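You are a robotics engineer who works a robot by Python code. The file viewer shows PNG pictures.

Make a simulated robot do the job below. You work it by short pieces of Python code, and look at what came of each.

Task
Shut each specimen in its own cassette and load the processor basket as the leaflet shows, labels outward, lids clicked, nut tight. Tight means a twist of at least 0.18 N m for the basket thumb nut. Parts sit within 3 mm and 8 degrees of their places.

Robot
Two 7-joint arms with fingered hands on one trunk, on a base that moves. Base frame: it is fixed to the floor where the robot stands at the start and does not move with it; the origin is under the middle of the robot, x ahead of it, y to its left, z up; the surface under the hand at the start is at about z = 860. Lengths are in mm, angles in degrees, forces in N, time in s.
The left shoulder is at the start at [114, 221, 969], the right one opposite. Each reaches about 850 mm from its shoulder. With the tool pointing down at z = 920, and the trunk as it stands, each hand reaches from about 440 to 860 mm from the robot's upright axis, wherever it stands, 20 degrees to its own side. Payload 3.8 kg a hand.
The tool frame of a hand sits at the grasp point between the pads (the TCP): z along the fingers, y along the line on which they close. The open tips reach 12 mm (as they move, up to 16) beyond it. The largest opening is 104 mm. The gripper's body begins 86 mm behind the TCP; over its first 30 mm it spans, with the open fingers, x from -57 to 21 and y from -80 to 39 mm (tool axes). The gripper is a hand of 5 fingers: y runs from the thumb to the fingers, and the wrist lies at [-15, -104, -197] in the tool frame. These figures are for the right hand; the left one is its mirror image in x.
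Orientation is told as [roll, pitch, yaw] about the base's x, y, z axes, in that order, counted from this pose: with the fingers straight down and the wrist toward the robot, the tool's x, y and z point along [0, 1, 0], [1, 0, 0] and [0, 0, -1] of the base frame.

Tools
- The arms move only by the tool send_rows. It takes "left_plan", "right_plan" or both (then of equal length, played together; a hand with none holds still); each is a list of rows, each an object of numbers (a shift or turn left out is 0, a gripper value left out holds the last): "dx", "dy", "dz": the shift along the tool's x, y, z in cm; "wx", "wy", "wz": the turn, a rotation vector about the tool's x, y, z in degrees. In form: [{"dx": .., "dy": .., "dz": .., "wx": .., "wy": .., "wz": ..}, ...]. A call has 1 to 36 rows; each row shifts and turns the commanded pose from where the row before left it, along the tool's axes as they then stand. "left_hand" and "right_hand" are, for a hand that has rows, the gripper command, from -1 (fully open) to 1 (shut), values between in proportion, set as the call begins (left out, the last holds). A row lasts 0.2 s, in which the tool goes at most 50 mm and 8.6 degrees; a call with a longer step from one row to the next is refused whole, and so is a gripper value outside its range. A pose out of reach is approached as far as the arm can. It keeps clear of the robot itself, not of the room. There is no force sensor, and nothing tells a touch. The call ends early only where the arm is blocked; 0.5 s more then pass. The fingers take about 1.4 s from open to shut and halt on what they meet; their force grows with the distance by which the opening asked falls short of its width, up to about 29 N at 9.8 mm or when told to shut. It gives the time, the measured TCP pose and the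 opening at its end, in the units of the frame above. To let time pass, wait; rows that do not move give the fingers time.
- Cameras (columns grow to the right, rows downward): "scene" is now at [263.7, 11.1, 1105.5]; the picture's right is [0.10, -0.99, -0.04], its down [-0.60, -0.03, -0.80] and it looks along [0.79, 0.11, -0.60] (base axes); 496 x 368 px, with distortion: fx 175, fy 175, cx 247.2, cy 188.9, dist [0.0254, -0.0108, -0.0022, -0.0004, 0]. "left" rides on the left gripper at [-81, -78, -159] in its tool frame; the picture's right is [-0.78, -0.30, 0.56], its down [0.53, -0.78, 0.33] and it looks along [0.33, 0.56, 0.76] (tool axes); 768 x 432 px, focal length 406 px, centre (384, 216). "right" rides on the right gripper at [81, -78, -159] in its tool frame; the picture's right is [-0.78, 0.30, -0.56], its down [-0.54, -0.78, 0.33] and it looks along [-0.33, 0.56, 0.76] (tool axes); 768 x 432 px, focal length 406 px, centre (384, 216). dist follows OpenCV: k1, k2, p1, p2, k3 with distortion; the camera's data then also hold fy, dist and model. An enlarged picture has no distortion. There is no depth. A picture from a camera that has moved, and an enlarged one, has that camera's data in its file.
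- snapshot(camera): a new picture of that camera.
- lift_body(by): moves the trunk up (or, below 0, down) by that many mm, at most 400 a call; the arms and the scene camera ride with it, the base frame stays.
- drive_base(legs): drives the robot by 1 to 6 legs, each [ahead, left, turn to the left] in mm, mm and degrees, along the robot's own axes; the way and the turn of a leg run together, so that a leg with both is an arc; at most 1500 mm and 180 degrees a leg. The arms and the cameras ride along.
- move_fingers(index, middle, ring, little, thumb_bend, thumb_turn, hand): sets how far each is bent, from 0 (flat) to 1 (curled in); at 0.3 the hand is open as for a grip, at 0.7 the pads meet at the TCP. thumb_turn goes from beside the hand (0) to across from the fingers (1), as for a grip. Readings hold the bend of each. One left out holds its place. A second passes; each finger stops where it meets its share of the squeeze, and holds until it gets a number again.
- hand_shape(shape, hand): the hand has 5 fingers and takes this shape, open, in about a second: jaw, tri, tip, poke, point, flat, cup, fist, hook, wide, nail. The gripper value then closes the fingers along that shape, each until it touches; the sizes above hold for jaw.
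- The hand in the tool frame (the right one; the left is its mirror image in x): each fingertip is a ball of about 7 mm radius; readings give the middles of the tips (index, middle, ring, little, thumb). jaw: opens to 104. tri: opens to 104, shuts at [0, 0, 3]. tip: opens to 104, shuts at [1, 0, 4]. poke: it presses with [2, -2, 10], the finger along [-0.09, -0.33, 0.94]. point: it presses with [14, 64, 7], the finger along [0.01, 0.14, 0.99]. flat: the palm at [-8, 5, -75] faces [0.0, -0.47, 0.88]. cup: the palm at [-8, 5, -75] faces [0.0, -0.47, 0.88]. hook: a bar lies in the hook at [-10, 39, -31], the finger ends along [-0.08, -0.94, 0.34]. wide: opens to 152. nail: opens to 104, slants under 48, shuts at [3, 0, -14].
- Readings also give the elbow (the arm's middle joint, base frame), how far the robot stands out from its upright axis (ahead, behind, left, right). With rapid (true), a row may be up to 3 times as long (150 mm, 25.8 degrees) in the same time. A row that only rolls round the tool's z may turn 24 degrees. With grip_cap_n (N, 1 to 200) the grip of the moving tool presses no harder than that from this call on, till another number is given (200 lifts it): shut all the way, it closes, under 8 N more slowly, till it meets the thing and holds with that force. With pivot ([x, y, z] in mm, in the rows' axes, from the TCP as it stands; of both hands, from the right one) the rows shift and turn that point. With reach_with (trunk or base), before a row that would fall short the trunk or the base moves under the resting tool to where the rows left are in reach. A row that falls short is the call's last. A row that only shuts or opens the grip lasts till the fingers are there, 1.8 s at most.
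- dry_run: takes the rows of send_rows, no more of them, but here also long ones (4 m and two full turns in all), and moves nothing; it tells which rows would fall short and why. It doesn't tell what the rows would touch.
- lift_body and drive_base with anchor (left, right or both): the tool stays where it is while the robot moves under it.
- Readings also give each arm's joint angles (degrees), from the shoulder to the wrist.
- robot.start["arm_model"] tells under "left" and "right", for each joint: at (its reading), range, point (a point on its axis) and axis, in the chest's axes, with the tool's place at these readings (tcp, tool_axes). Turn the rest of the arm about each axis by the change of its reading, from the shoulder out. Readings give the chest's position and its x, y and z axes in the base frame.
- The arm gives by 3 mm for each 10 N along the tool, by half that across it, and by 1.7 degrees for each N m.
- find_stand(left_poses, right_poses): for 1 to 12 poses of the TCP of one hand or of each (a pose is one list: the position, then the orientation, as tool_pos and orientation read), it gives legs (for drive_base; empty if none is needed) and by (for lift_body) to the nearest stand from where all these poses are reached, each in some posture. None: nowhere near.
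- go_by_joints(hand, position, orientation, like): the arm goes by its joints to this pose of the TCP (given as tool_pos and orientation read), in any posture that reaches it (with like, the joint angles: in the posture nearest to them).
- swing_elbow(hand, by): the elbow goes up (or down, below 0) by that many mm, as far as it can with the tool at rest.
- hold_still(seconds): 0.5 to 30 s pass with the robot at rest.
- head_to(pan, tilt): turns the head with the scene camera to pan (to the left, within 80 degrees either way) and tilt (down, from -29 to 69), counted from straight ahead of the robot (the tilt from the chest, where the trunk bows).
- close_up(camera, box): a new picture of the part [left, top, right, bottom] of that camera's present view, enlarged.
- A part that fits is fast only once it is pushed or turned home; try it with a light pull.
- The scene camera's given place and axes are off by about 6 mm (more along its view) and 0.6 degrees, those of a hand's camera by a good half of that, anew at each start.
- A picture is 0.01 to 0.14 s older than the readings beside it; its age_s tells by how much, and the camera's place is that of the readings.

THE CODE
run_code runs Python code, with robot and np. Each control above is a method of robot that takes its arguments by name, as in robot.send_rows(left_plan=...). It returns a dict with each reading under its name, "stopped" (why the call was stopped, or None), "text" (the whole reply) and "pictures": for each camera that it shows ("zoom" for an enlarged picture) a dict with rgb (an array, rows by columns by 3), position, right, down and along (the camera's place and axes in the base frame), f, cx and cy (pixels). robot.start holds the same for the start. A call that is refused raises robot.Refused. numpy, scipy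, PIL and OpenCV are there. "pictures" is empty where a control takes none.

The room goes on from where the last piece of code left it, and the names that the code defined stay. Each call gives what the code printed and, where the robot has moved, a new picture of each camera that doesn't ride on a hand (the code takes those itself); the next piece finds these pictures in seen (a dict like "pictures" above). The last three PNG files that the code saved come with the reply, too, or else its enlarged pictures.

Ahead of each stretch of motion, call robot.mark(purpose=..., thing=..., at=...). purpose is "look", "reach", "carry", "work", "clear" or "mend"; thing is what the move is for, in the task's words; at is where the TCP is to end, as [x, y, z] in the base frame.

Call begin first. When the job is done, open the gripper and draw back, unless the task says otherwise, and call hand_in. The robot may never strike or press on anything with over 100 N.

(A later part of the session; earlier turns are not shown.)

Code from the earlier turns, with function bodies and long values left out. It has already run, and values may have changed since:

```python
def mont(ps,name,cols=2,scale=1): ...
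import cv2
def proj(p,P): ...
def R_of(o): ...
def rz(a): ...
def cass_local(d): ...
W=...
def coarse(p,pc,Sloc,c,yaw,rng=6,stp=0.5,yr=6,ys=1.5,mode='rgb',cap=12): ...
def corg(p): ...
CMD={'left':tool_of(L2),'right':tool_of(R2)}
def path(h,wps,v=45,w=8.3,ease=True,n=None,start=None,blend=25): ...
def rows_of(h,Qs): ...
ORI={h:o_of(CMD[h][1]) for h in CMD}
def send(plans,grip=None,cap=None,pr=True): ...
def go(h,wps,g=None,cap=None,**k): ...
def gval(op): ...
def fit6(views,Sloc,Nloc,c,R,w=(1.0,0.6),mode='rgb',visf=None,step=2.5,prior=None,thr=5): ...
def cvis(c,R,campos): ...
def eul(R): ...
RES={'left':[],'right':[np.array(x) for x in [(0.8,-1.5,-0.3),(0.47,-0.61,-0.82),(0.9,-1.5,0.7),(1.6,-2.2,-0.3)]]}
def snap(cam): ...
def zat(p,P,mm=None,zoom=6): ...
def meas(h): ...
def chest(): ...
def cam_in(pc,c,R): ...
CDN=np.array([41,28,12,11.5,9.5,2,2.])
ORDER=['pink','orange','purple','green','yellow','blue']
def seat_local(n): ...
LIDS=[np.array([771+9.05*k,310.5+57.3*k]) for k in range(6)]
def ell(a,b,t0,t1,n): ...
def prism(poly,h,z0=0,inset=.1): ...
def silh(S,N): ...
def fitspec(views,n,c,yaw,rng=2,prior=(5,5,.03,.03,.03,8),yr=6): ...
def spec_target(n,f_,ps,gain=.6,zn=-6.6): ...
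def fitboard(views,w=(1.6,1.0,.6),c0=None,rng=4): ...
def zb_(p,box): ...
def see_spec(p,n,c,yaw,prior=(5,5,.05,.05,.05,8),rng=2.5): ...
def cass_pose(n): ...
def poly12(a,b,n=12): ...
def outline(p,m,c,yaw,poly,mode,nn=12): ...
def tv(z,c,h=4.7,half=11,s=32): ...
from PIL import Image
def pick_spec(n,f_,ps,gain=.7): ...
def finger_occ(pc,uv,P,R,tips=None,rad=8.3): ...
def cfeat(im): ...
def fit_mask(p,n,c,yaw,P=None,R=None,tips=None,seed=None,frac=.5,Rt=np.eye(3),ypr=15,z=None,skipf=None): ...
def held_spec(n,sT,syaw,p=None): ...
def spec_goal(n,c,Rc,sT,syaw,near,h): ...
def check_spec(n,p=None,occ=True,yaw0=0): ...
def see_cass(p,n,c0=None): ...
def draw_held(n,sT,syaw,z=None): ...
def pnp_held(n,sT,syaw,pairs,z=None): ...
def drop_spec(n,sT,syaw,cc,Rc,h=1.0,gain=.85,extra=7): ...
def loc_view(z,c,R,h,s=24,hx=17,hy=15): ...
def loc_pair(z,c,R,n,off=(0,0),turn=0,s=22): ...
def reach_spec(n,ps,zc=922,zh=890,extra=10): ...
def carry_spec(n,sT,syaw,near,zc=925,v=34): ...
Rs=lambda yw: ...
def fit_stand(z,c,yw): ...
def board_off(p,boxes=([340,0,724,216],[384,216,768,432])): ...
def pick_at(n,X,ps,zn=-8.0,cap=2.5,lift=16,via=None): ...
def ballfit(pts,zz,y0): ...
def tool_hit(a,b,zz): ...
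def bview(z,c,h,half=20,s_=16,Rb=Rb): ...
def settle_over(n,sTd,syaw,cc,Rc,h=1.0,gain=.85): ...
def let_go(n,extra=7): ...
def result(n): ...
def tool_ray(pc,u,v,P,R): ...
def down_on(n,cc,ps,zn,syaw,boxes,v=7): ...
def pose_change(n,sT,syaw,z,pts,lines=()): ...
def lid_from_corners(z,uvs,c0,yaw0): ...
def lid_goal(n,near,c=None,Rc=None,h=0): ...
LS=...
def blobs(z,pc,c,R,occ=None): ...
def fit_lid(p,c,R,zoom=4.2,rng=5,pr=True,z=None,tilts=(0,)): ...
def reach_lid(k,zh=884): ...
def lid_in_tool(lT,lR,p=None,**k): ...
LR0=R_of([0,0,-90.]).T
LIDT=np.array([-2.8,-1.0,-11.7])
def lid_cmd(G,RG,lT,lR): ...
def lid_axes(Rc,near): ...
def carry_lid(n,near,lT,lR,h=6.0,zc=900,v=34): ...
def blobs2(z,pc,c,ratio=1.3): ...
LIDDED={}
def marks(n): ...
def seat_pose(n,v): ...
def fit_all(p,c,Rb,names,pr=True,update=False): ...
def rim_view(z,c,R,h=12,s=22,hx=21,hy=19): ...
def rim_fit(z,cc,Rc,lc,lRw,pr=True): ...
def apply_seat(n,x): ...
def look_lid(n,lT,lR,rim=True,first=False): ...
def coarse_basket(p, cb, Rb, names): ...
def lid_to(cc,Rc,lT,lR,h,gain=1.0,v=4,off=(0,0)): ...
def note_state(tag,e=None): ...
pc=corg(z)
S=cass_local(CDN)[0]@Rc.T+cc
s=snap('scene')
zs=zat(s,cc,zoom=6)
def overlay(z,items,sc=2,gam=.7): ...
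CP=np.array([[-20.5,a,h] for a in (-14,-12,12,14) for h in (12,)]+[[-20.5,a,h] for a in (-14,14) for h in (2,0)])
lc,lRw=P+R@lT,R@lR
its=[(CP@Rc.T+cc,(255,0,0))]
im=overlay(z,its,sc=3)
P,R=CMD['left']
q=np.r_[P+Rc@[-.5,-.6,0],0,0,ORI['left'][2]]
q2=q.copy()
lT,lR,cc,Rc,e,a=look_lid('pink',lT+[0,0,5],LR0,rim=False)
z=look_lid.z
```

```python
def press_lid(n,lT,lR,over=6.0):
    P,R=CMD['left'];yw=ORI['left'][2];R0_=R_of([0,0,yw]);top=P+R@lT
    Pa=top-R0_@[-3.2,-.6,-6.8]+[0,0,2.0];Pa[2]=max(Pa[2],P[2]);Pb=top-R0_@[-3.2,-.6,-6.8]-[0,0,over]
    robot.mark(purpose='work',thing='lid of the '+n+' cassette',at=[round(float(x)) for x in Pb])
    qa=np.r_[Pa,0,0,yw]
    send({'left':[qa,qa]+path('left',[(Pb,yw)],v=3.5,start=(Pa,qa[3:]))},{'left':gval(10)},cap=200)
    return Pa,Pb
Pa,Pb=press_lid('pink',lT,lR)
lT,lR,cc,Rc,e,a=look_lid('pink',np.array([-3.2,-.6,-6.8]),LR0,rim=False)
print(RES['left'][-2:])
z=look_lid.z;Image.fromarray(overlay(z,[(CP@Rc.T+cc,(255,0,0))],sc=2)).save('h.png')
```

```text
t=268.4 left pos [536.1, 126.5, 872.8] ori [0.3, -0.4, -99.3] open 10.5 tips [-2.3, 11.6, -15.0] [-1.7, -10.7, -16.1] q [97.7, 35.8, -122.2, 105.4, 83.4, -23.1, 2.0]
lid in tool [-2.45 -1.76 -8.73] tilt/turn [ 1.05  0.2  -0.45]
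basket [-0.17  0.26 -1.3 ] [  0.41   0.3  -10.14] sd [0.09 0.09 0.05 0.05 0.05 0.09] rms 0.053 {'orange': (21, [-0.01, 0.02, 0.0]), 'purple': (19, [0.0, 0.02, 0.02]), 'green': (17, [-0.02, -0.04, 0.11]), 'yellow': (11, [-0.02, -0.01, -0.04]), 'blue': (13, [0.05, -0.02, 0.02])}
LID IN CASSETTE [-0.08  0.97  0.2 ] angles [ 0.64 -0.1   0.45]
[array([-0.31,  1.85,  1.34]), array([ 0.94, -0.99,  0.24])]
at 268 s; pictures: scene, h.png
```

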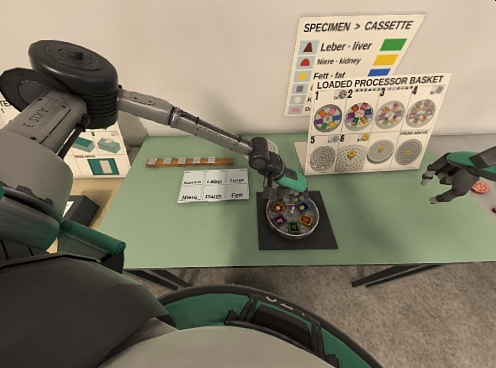

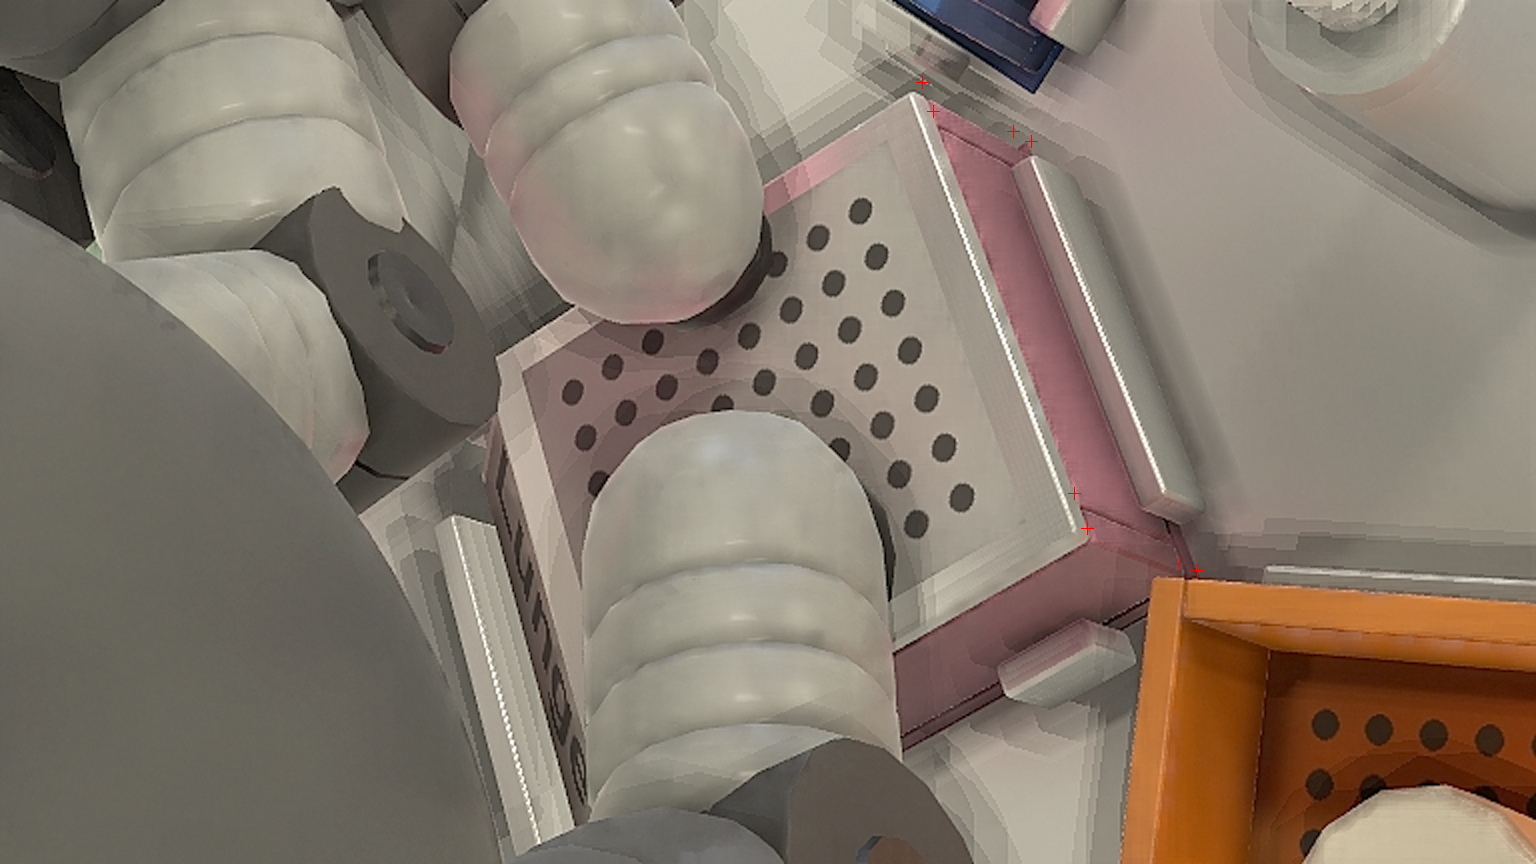

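```python
P,R=CMD['left'];go('left',[(P-[0,0,4.5],ORI['left'][2])],v=3)
lT,lR,cc,Rc,e,a=look_lid('pink',lT,LR0,rim=False)
print(RES['left'][-2:])
z=look_lid.z;Image.fromarray(overlay(z,[(CP@Rc.T+cc,(255,0,0))],sc=2)).save('h.png')
```

```text
!! off by 5.4240075614468335
t=269.3 left pos [535.4, 125.5, 873.1] ori [0.0, -0.7, -99.3] open 12.4 tips [-2.4, 13.2, -13.7] [-1.8, -13.1, -14.6] q [97.5, 35.7, -121.9, 105.0, 84.4, -23.1, 1.1]
lid in tool [-2.43 -2.17 -8.38] tilt/turn [ 0.91 -0.11 -0.23]
basket [ 0.01  1.06 -6.09] [  0.58   0.01 -10.18] sd [0.09 0.09 0.05 0.05 0.05 0.09] rms 0.05 {'orange': (21, [-0.01, 0.01, 0.01]), 'purple': (18, [-0.0, 0.02, 0.02]), 'green': (17, [-0.02, -0.03, 0.07]), 'yellow': (12, [-0.02, -0.01, -0.04]), 'blue': (13, [0.03, -0.01, 0.01])}
LID IN CASSETTE [-0.03  0.62 -0.08] angles [ 0.33 -0.11  0.7 ]
[array([-1.13,  0.3 ,  5.72]), array([ 0.24, -1.99,  5.04])]
at 269 s; pictures: scene, h.png
```

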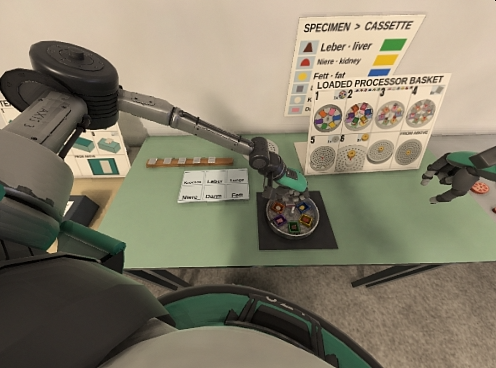

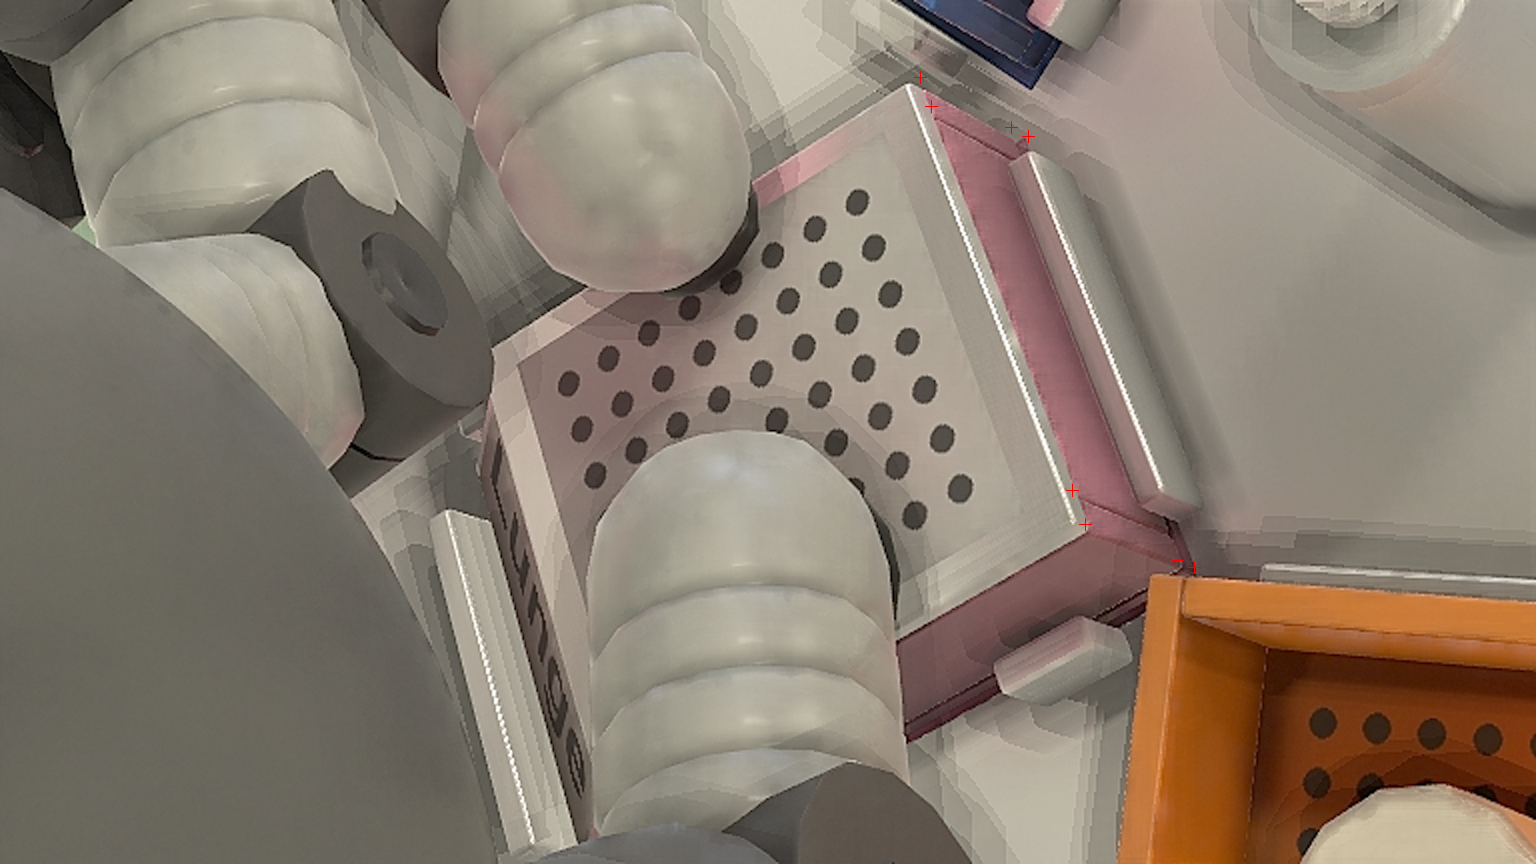

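```python
P,R=CMD['left'];robot.mark(purpose='clear',thing='lid of the pink cassette',at=[round(float(x)) for x in [P[0],P[1],895]])
go('left',[([P[0],P[1],893],ORI['left'][2])],v=12)
def find_seated(n,p,cb,Rb):
    cl,Rl=seat_local(n);cc,Rc=cb+Rb@cl,Rb@Rl
    c,Rl_=fit_lid(p,cc+Rc@[-4.5,0,13.7],Rc,zoom=4.5,rng=2.5,pr=False);e=Rc.T@(c-cc)-[-4.5,0,13.5];a=eul(Rc.T@Rl_);print(n,'lid seated',np.round(e,2),np.round(a,2));return e,a
def basket_now(p,skip=None):
    names=[m for m in ORDER if m!=skip];c0=W['basket'][:3]-np.mean(RES['left'][-2:],0)
    cb,Rb=coarse_basket(p,c0,rz(W['basket'][3]),names);return fit_all(p,cb,Rb,names)
W['basket'][:2]+=[-.6,.2];W['basket'][3]=-10.2
p,P,R=meas('left');cb,Rb=basket_now(p,'pink');e,a=find_seated('pink',p,cb,Rb)
Image.fromarray(overlay(fit_lid.z,[],sc=2)).save('h.png')
```

```text
t=270.4 left pos [535.6, 128.6, 891.6] ori [-0.1, -0.1, -99.3] open 12.7 tips [-3.4, 13.2, -13.1] [-1.8, -13.1, -14.6] q [99.3, 37.0, -120.7, 107.0, 86.0, -25.6, 0.7]
basket [ 0.72 -0.32  0.24] [  0.2   -0.1  -10.15] sd [0.09 0.09 0.06 0.06 0.06 0.09] rms 0.055 {'orange': (20, [0.01, 0.02, 0.02]), 'purple': (19, [0.03, 0.01, 0.03]), 'green': (16, [0.0, -0.03, 0.0]), 'yellow': (14, [0.01, 0.0, -0.03]), 'blue': (14, [0.07, 0.0, -0.02])}
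pink lid seated [0.17 0.15 0.43] [0.07 0.03 0.66]
at 270 s; pictures: scene, h.png
```

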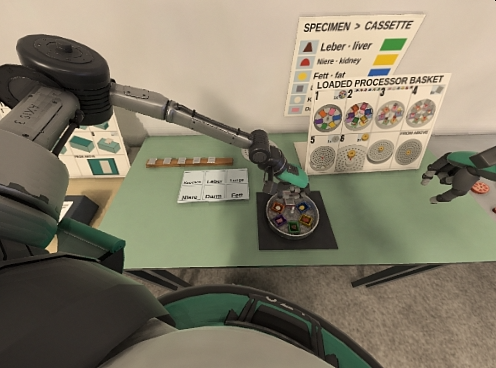

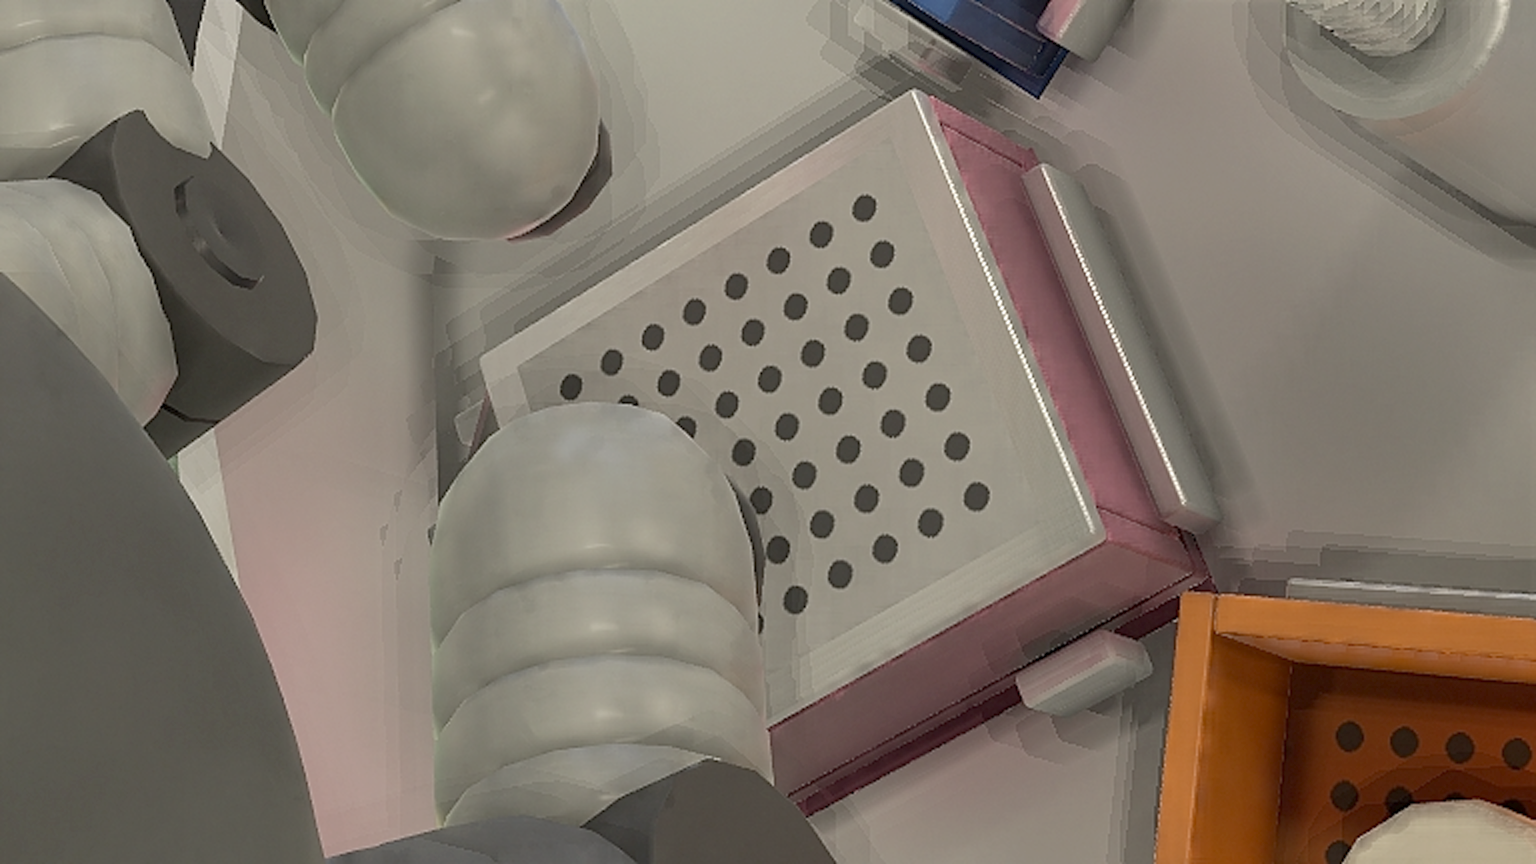

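```python
def set_lidded(n,e,a):
    apply_seat(n,np.array([e[0],e[1],(a[2]+90)%180-90]));LIDDED[n]=(np.array([-4.5,0,13.5+e[2]]),np.eye(3))
set_lidded('pink',e,a)
def reach_lid(k,zh=880,zc=920):
    P0=CMD['left'][0];ps=-98.8;X=np.array([*LIDS[k],877.]);Pt=X-R_of([0,0,ps])@LIDT
    wps=[([P0[0],P0[1],zc],ORI['left'][2]),([Pt[0],Pt[1],zc],ps),([Pt[0],Pt[1],zh],ps)]
    r=robot.dry_run(left_plan=rows_of('left',path('left',wps,blend=16,v=42)));t=r['text'].split('\n')[0];print(t);assert 'every row is in reach' in t
    robot.mark(purpose='reach',thing='cassette lid',at=[round(float(x)) for x in Pt])
    go('left',wps,g=gval(38),cap=200,blend=16,v=42)
    L,P,R=meas('left');c,Rl=fit_lid(L,X-np.mean(RES['left'][-2:],0),rz(-8.9),pr=False);print('lid at',c,eul(Rl),'res',np.mean(RES['left'][-2:],0));return L,c,Rl
def take_lid(c,Rl):
    ps=eul(Rl)[2]-90;P,R=CMD['left'];Pt=c-R_of([0,0,ps])@[-3.0,-1.0,-11.6]
    go('left',[(Pt,ps)],v=7)
    lT,lR=lid_in_tool(np.array([-3,-1,-11.3]),LR0,pr=False)
    P,R=CMD['left'];d=np.array([np.clip((lT[0]+3.2)*.7,-2,2),np.clip((lT[1]+1.2)*.6,-2,2),np.clip(lT[2]+12.4,.4,3.5)]);Pt=P+R@d
    q=np.r_[Pt,0,0,ps];send({'left':[q]*5},{'left':1},cap=5)
    lT,lR=lid_in_tool(lT,lR,pr=False);return lT,lR
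LIDS=[l+[-.6,0] for l in LIDS]
L,c,Rl=reach_lid(1,zc=900);im0=fit_lid.im
lT,lR=take_lid(c,Rl)
mont([im0,fit_lid.im],'g.png')
```

```text
every row is in reach
!! off by 4.033676775429472
t=272.9 left pos [781.3, 367.5, 876.2] ori [-0.1, 0.2, -98.9] open 37.5 tips [-1.6, 26.9, -12.5] [-1.4, -27.1, -15.1] q [83.9, 60.7, -103.4, 69.6, 132.9, -54.7, -79.6]
lid at [779.65 365.83 878.95] [ 0.03 -0.07 -9.08] res [-1.52  0.93 -2.97]
t=273.7 left pos [781.4, 364.4, 865.3] ori [-0.1, 0.2, -98.9] open 37.5 tips [-0.8, 26.7, -14.9] [-1.4, -27.1, -15.1] q [82.1, 59.4, -102.9, 67.9, 133.4, -53.9, -80.8]
lid in tool [ -3.52  -1.58 -11.19] tilt/turn [-0.   -0.06 -0.33]
t=275.1 left pos [781.4, 364.2, 865.3] ori [0.1, 0.2, -99.2] open 21.8 tips [-2.9, 15.6, -13.9] [-2.1, -20.7, -16.0] q [82.0, 59.2, -102.7, 67.5, 133.5, -54.3, -81.3]
lid in tool [ -3.83  -1.17 -11.24] tilt/turn [ 0.42  0.28 -0.59]
at 275 s; pictures: scene, g.png
```

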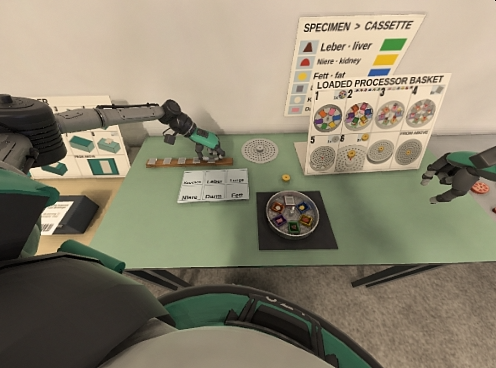

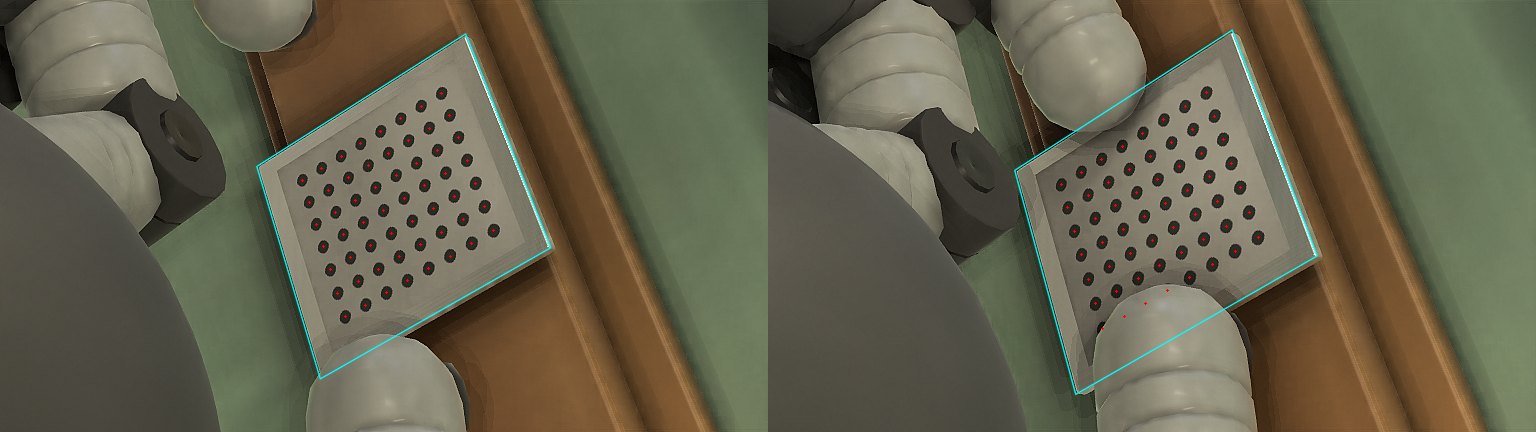

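```python
def carry_lid(n,near,lT,lR,h=7.5,zc=916,v=38):
    c,Rc=cass_pose(n);G=c+Rc@[-4.5,0,13.5+h];lT=lT+[0,-.5,.55];Pt,o=lid_cmd(G,lid_axes(Rc,near),lT,lR);o[:2]=0;o[2]+=360*round((near-o[2])/360)
    P0=CMD['left'][0];o0=ORI['left'].copy();d=(Pt-P0)[:2];d/=np.linalg.norm(d)
    Q0=[np.r_[P0+[0,0,5],o0],np.r_[P0+[0,0,13],o0]]
    wps=[([*(P0[:2]+d*35),zc-12],o0),([*Pt[:2],zc],o),(Pt,o)];Q=Q0+path('left',wps,blend=16,v=v,start=(Q0[-1][:3],o0))
    r=robot.dry_run(left_plan=rows_of('left',Q));t=r['text'].split('\n')[0];print(t);assert 'every row is in reach' in t
    robot.mark(purpose='carry',thing='lid of the '+n+' cassette',at=[round(float(x)) for x in Pt-[0,0,h-2]])
    send({'left':Q});return lT
def look_lid(n,lT,lR,rim=True,first=False,**k):
    lT,lR=lid_in_tool(lT,lR,pr=False,**k);p=lid_in_tool.p;P,R=CMD['left']
    if first: cb,Rb=W['basket'][:3]-np.mean(RES['left'][-2:],0),rz(W['basket'][3])
    else: cb,Rb=look_lid.b
    names=[m for m in ORDER if m!=n]
    cb,Rb=coarse_basket(p,cb,Rb,names)
    cb,Rb=fit_all(p,cb,Rb,names);look_lid.b=(cb,Rb)
    cl,Rl=seat_local(n);cc,Rc=cb+Rb@cl,Rb@Rl;z=zat(p,cc+Rc@[-4.5,0,12],zoom=4.0)
    if rim:
        x=rim_fit(z,cc,Rc,P+R@lT,R@lR);apply_seat(n,x);cl,Rl=seat_local(n);cc,Rc=cb+Rb@cl,Rb@Rl
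    e=Rc.T@(P+R@lT-cc)-[-4.5,0,13.5];a=eul(lid_axes(Rc,ORI['left'][2]).T@R@lR)
    print('LID IN CASSETTE',np.round(e,2),'angles',np.round(a,2));look_lid.im=rim_view(z,cc,Rc);look_lid.z=z
    return lT,lR,cc,Rc,e,a
lT=carry_lid('green',-100,lT,lR)
lT,lR,cc,Rc,e,a=look_lid('green',lT,lR,first=True);print(np.mean(RES['left'][-2:],0))
mont([look_lid.im,lid_in_tool.p],'h.png')
```

```text
every row is in reach
t=278.6 left pos [446.0, 142.3, 877.9] ori [0.0, -0.2, -99.3] open 16.9 tips [-3.3, 15.4, -13.8] [-3.1, -17.5, -14.9] q [91.8, 38.3, -116.1, 121.1, 54.8, -33.2, 29.8]
lid in tool [-3.98 -0.5  -9.5 ] tilt/turn [0.13 2.03 0.98]
basket [ 2.17 -0.73  0.11] [  0.35   0.03 -10.24] sd [0.49 0.47 0.51 0.18 0.2  0.41] rms 0.002 {'pink': (10, [-0.0, 0.0, 0.0])}
rim: too few edges
LID IN CASSETTE [2.36 0.82 6.22] angles [-0.23  2.02  1.6 ]
[-2.49  1.26 -0.58]
at 279 s; pictures: scene, h.png
```

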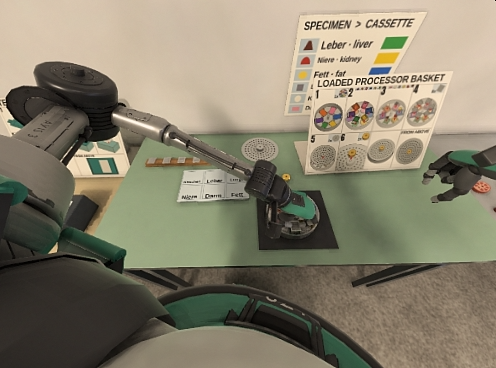

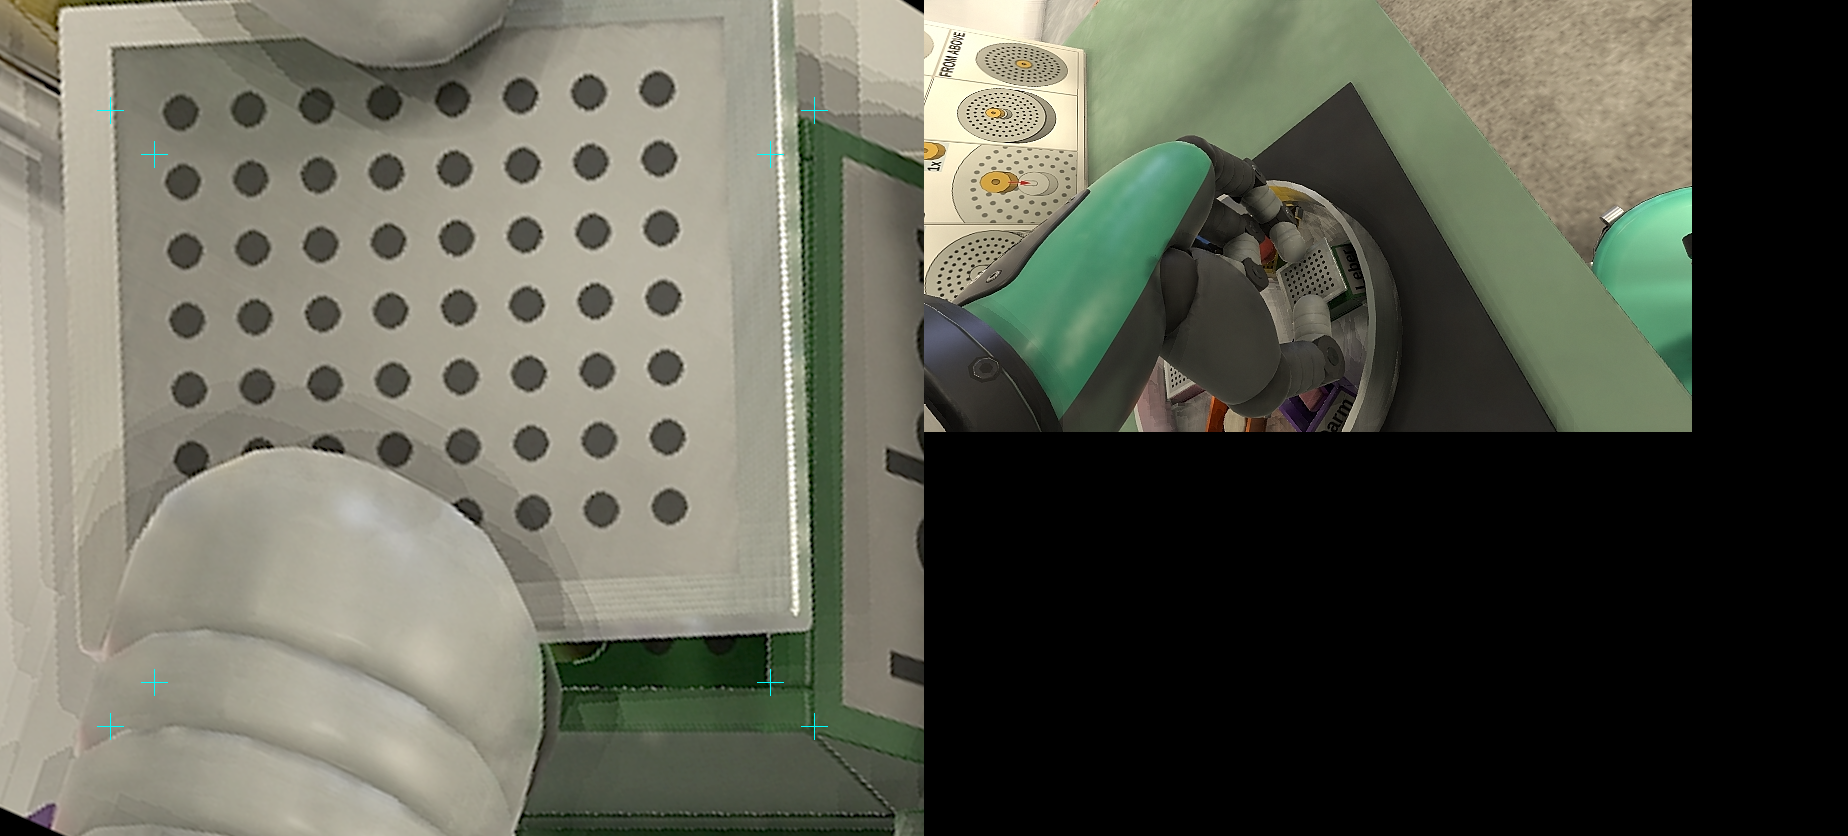

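```python
apply_seat('green',np.array([0,-.25,0]));cb,Rb=look_lid.b;cl,Rl=seat_local('green');cc,Rc=cb+Rb@cl,Rb@Rl
lid_to(cc,Rc,lT,lR,4.3,gain=.8)
lT,lR,cc,Rc,e,a=look_lid('green',lT,lR,rim=False)
mont([look_lid.im],'h.png')
```

```text
move [ 2.25  0.42 -1.77] [   2.      0.26 -101.06]
t=279.2 left pos [449.6, 142.4, 877.2] ori [2.2, 0.1, -101.1] open 16.9 tips [-3.3, 15.4, -13.8] [-3.1, -17.5, -14.9] q [92.0, 37.9, -116.5, 121.1, 53.5, -33.6, 28.5]
lid in tool [-3.98 -0.51 -9.5 ] tilt/turn [0.3  0.04 0.96]
basket [ 1.88 -0.14  0.16] [  0.26   0.2  -10.17] sd [0.33 0.34 0.42 0.16 0.18 0.23] rms 0.031 {'pink': (10, [-0.03, 0.07, 0.15]), 'yellow': (3, [0.05, 0.06, -0.58])}
LID IN CASSETTE [0.2  0.69 4.12] angles [ 0.04 -0.17 -0.09]
at 279 s; pictures: scene, h.png
```

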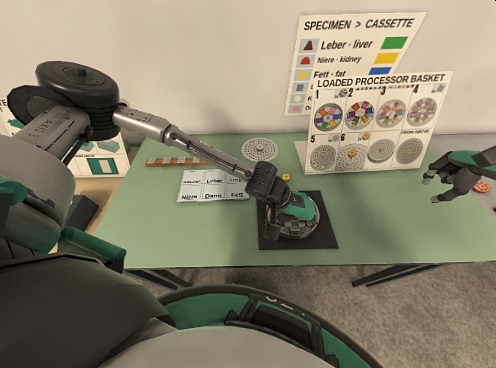

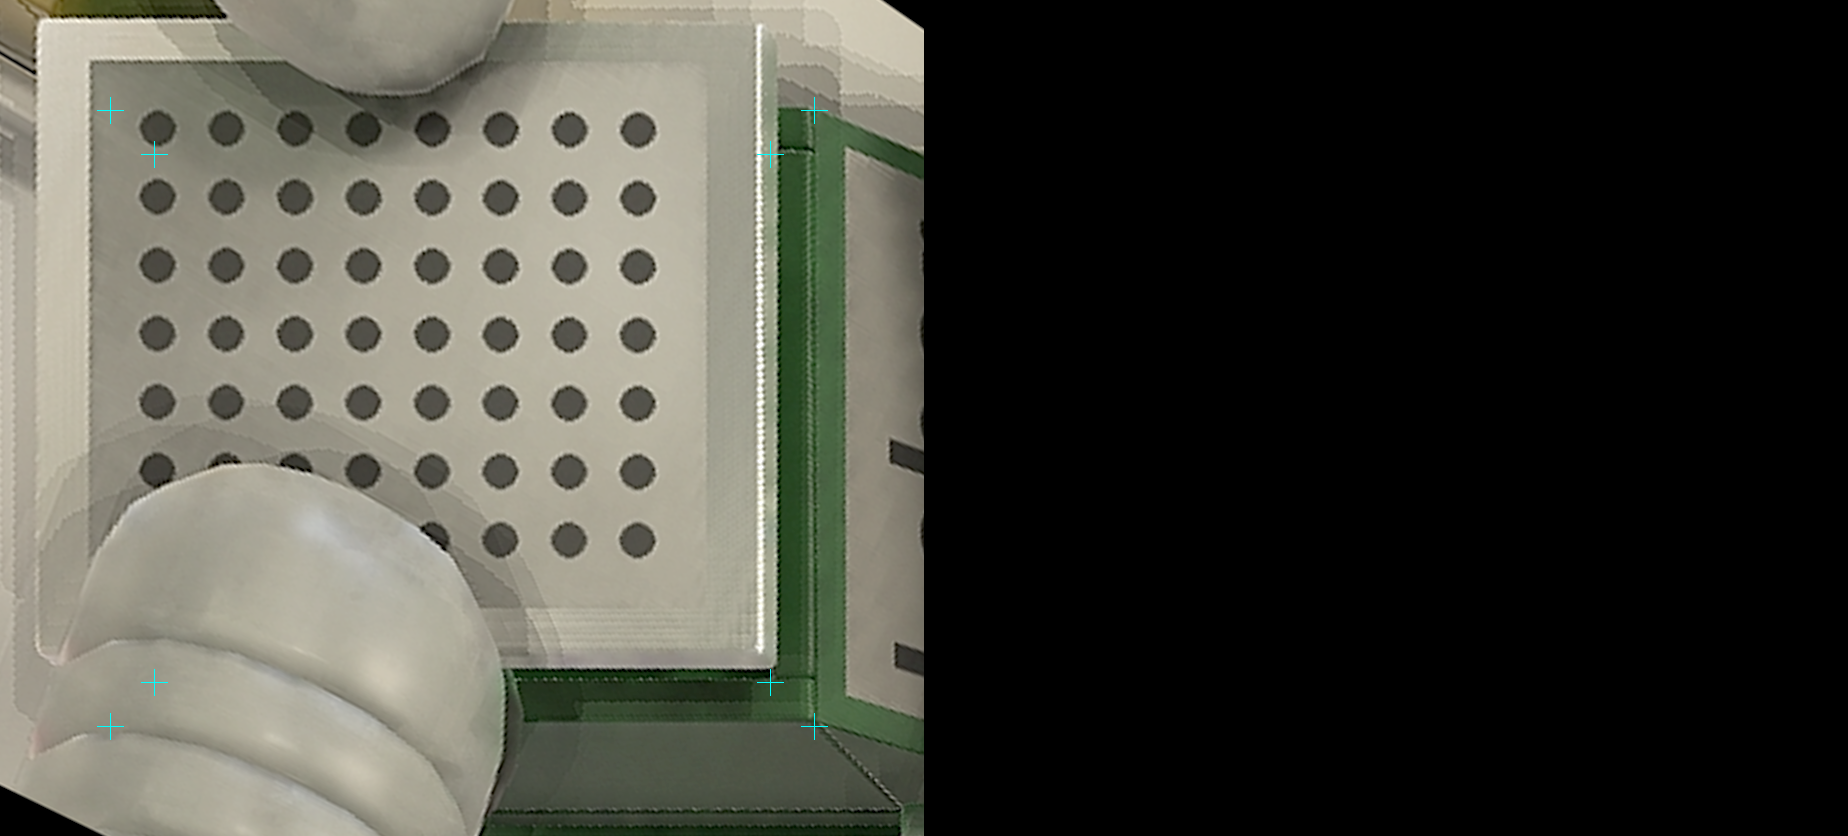

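```python
lid_to(cc,Rc,lT,lR,1.8,gain=.7,v=3)
lT,lR,cc,Rc,e,a=look_lid('green',lT,lR,rim=False)
mont([look_lid.im],'h.png')
```

```text
move [ 0.2   0.47 -2.33] [   1.84    0.22 -100.97]
t=279.8 left pos [450.1, 143.9, 874.2] ori [2.1, -0.1, -101.2] open 17.0 tips [-3.3, 15.4, -13.8] [-2.5, -17.3, -15.1] q [91.6, 38.0, -116.6, 120.9, 53.1, -33.4, 28.5]
lid in tool [-4.02 -0.7  -9.61] tilt/turn [-0.58  0.18  0.87]
basket [-1.52 -2.77  0.15] [ 0.28  0.23 -9.92] sd [1.31 0.92 1.35 0.4  0.42 0.53] rms 0.001 {'pink': (3, [-0.0, -0.0, 0.01])}
LID IN CASSETTE [-2.81 -3.35  1.89] angles [-0.86 -0.05 -0.34]
at 280 s; pictures: scene, h.png
```

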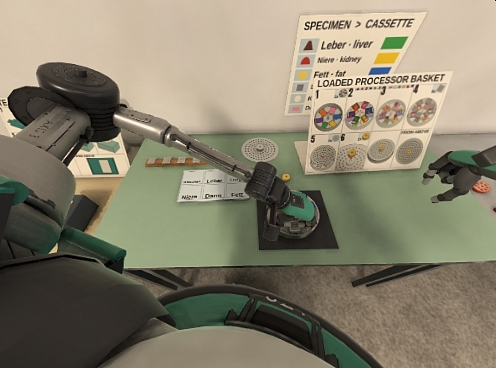

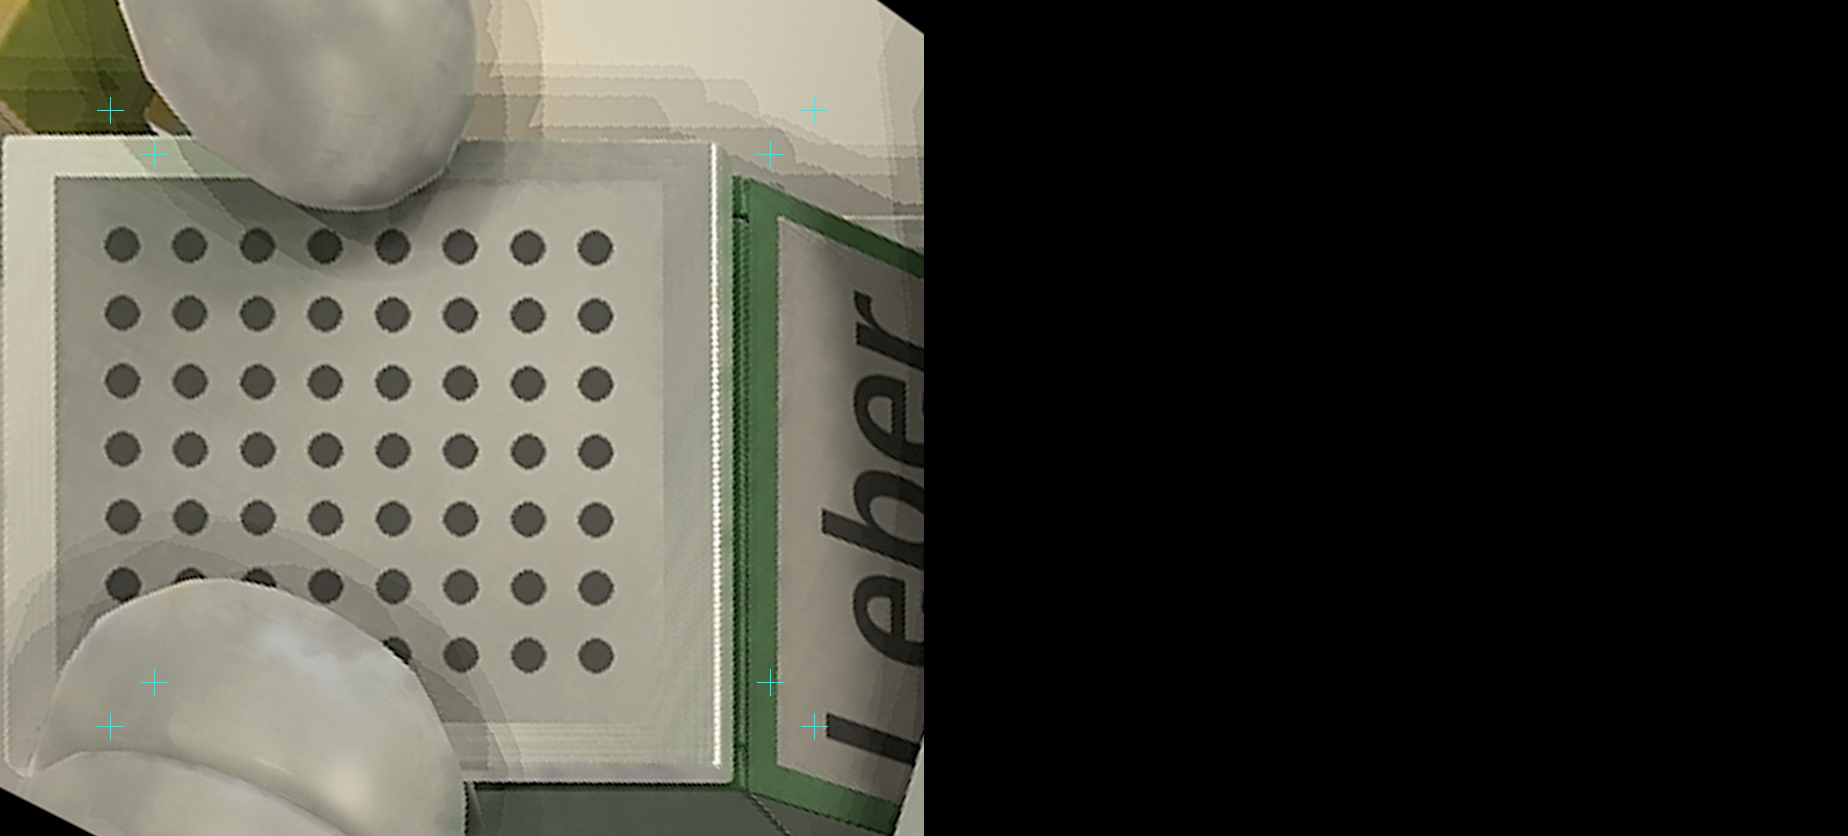

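```python
def edge_model(names,cb,Rb,o):
    Sc=[]
    for n in names:
        cl,Rl=seat_local(n);Sx=(cass_local(CDN)[0]@Rl.T+cl);v=cvis(cb+Rb@cl,Rb@Rl,o)
        if n in LIDDED: Sc.append((LS@LIDDED[n][1].T+LIDDED[n][0])@Rl.T+cl);v=v&(np.arange(len(v))>=8)
        Sc.append(Sx[v])
    return np.concatenate(Sc)
def wall_model():
    t=np.radians(np.arange(0,360,5));t2=t+np.radians(4);S=[]
    for r in (74.5,77.5): S.append(np.stack([np.c_[r*np.cos(t),r*np.sin(t),np.full(len(t),22)],np.c_[r*np.cos(t2),r*np.sin(t2),np.full(len(t),22)]],1))
    return np.concatenate(S)
def coarse_basket(p,cb,Rb,names,rng=3):
    z2=zat(p,cb,mm=160);pc=corg(z2);Sc=np.concatenate([edge_model(names,cb,Rb,pc['position'])]);best=None
    bb=coarse(z2,cam_in(pc,cb,Rb),Sc,[0,0,0.],0,rng=rng,stp=.5,yr=0,ys=1)
    for c0 in (cb,cb+Rb@bb[1]):
        c,R,i=fit6([z2],Sc,None,c0,Rb,w=(1.2,.9,.6),visf=lambda *a:np.ones(len(Sc),bool),prior=[3,3,1.5,.15,.15,.5]);sc=i['inl']*i['n']
        if best is None or sc>best[0]*1.1: best=(sc,c,R)
    return best[1:]
def release_lid(n,lT,corr=(0,0)):
    P,R=CMD['left'];robot.mark(purpose='clear',thing='lid of the '+n+' cassette',at=[round(float(x)) for x in P+[0,0,5]])
    q=np.r_[P+cass_pose(n)[1]@[*corr,0],ORI['left']];q2=q.copy();q2[2]+=4.5;q2[3:5]=0
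    send({'left':[q,q,q2]},{'left':gval(30)},cap=200)
    return look_lid(n,lT+[0,0,4.8],LR0,rim=False)
look_lid.b=(W['basket'][:3]+[1.88,-.14,.16],rz(-10.17))
lT,lR,cc,Rc,e,a=release_lid('green',lT)
mont([look_lid.im],'h.png')
```

```text
t=281.7 left pos [450.8, 143.0, 877.1] ori [-0.1, 0.0, -101.1] open 30.3 tips [-1.6, 23.3, -13.5] [-1.7, -23.0, -14.3] q [93.1, 38.0, -117.1, 120.0, 58.7, -31.6, 25.4]
lid in tool [-5.19 -1.65 -5.26] tilt/turn [ 0.05 -0.04  1.27]
basket [1.02 0.21 1.11] [ 0.15 -0.03 -9.93] sd [0.59 0.5  0.65 0.22 0.28 0.43] rms 0.002 {'pink': (7, [0.0, -0.0, 0.0])}
LID IN CASSETTE [-0.04 -0.94  1.42] angles [-0.1  -0.01  0.06]
at 282 s; pictures: scene, h.png
```

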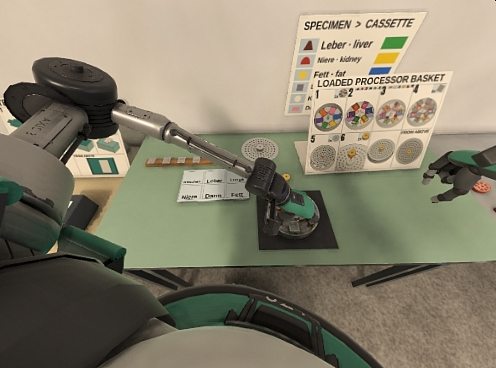

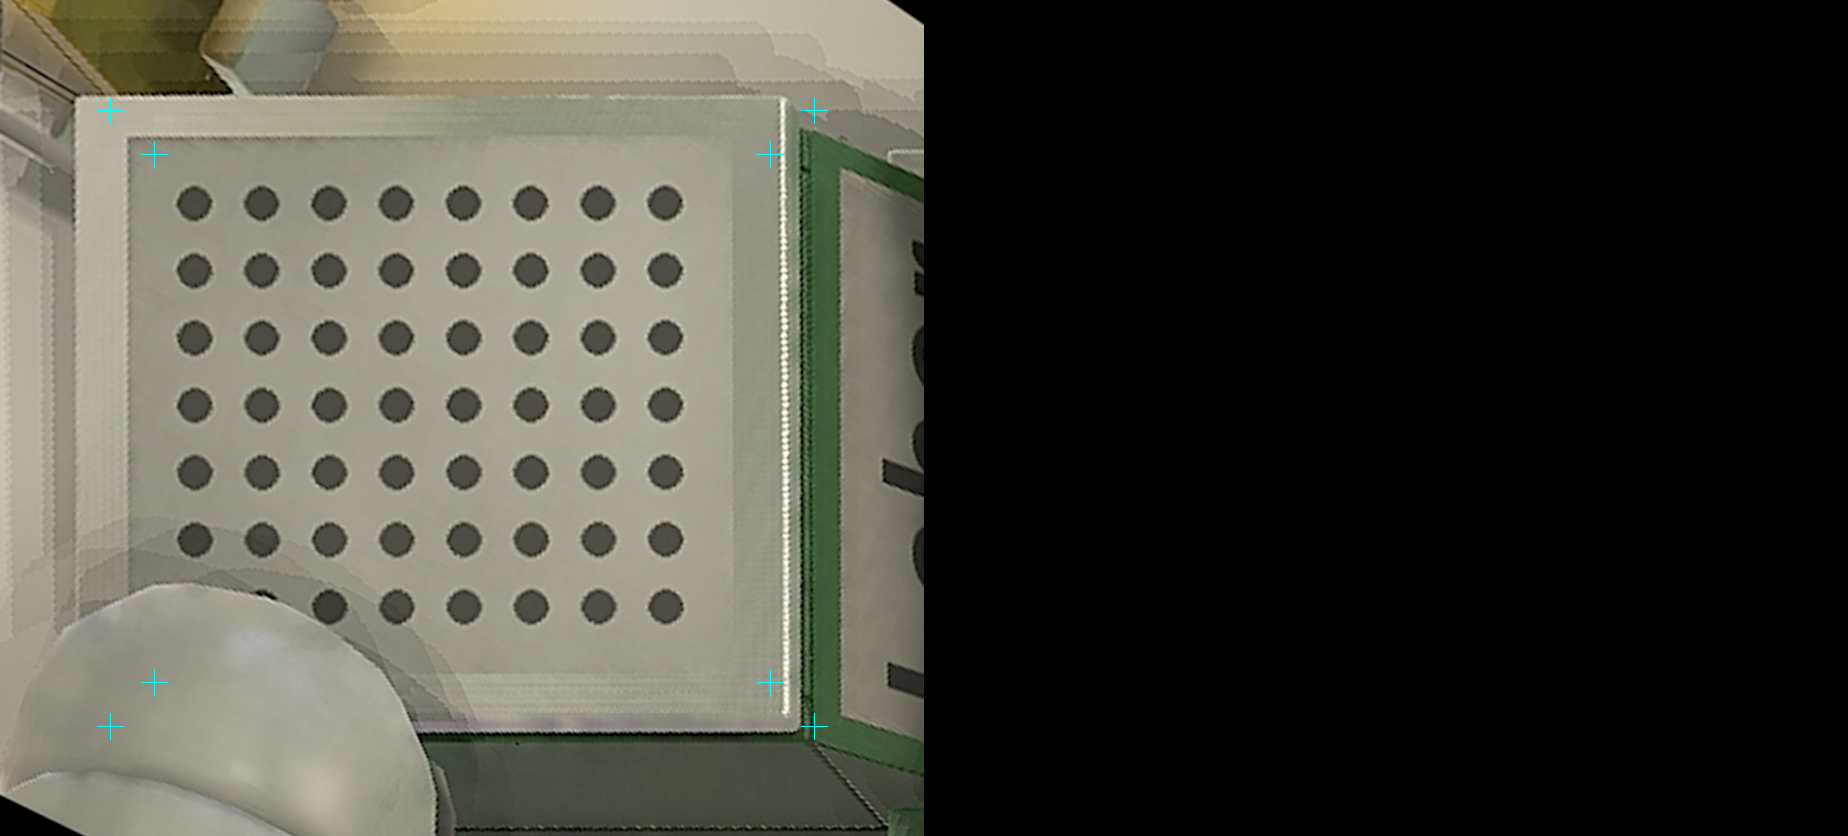

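```python
Pa,Pb=press_lid('green',lT,lR,over=8.5)
look_lid.b=(look_lid.b[0]-[0,0,4.],look_lid.b[1])
lT,lR,cc,Rc,e,a=look_lid('green',np.array([-3.2,-1.2,-8.5])-[0,0,3.5],LR0,rim=False)
print(RES['left'][-2:])
z=look_lid.z;Image.fromarray(overlay(z,[],sc=2)).save('h.png')
```

```text
!! off by 4.039117267590863
t=283.6 left pos [447.1, 143.1, 873.1] ori [0.9, -0.2, -101.5] open 11.4 tips [-2.7, 11.8, -15.0] [-1.7, -12.7, -15.6] q [91.7, 37.9, -116.8, 120.3, 55.6, -32.1, 26.7]
lid in tool [-1.16 -1.14 -8.12] tilt/turn [0.37 1.03 2.  ]
basket [ 2.16 -4.65 -5.98] [ 0.36  0.88 -9.63] sd [0.49 0.49 0.52 0.18 0.2  0.41] rms 0.003 {'pink': (10, [0.01, -0.01, 0.03]), 'purple': (0, [0.0, 0.0, 0.0])}
LID IN CASSETTE [ 0.05 -6.31  0.59] angles [0.   0.15 0.5 ]
[array([-3.4 , -0.76,  5.36]), array([-2.02, -1.23,  3.28])]
at 284 s; pictures: scene, h.png
```

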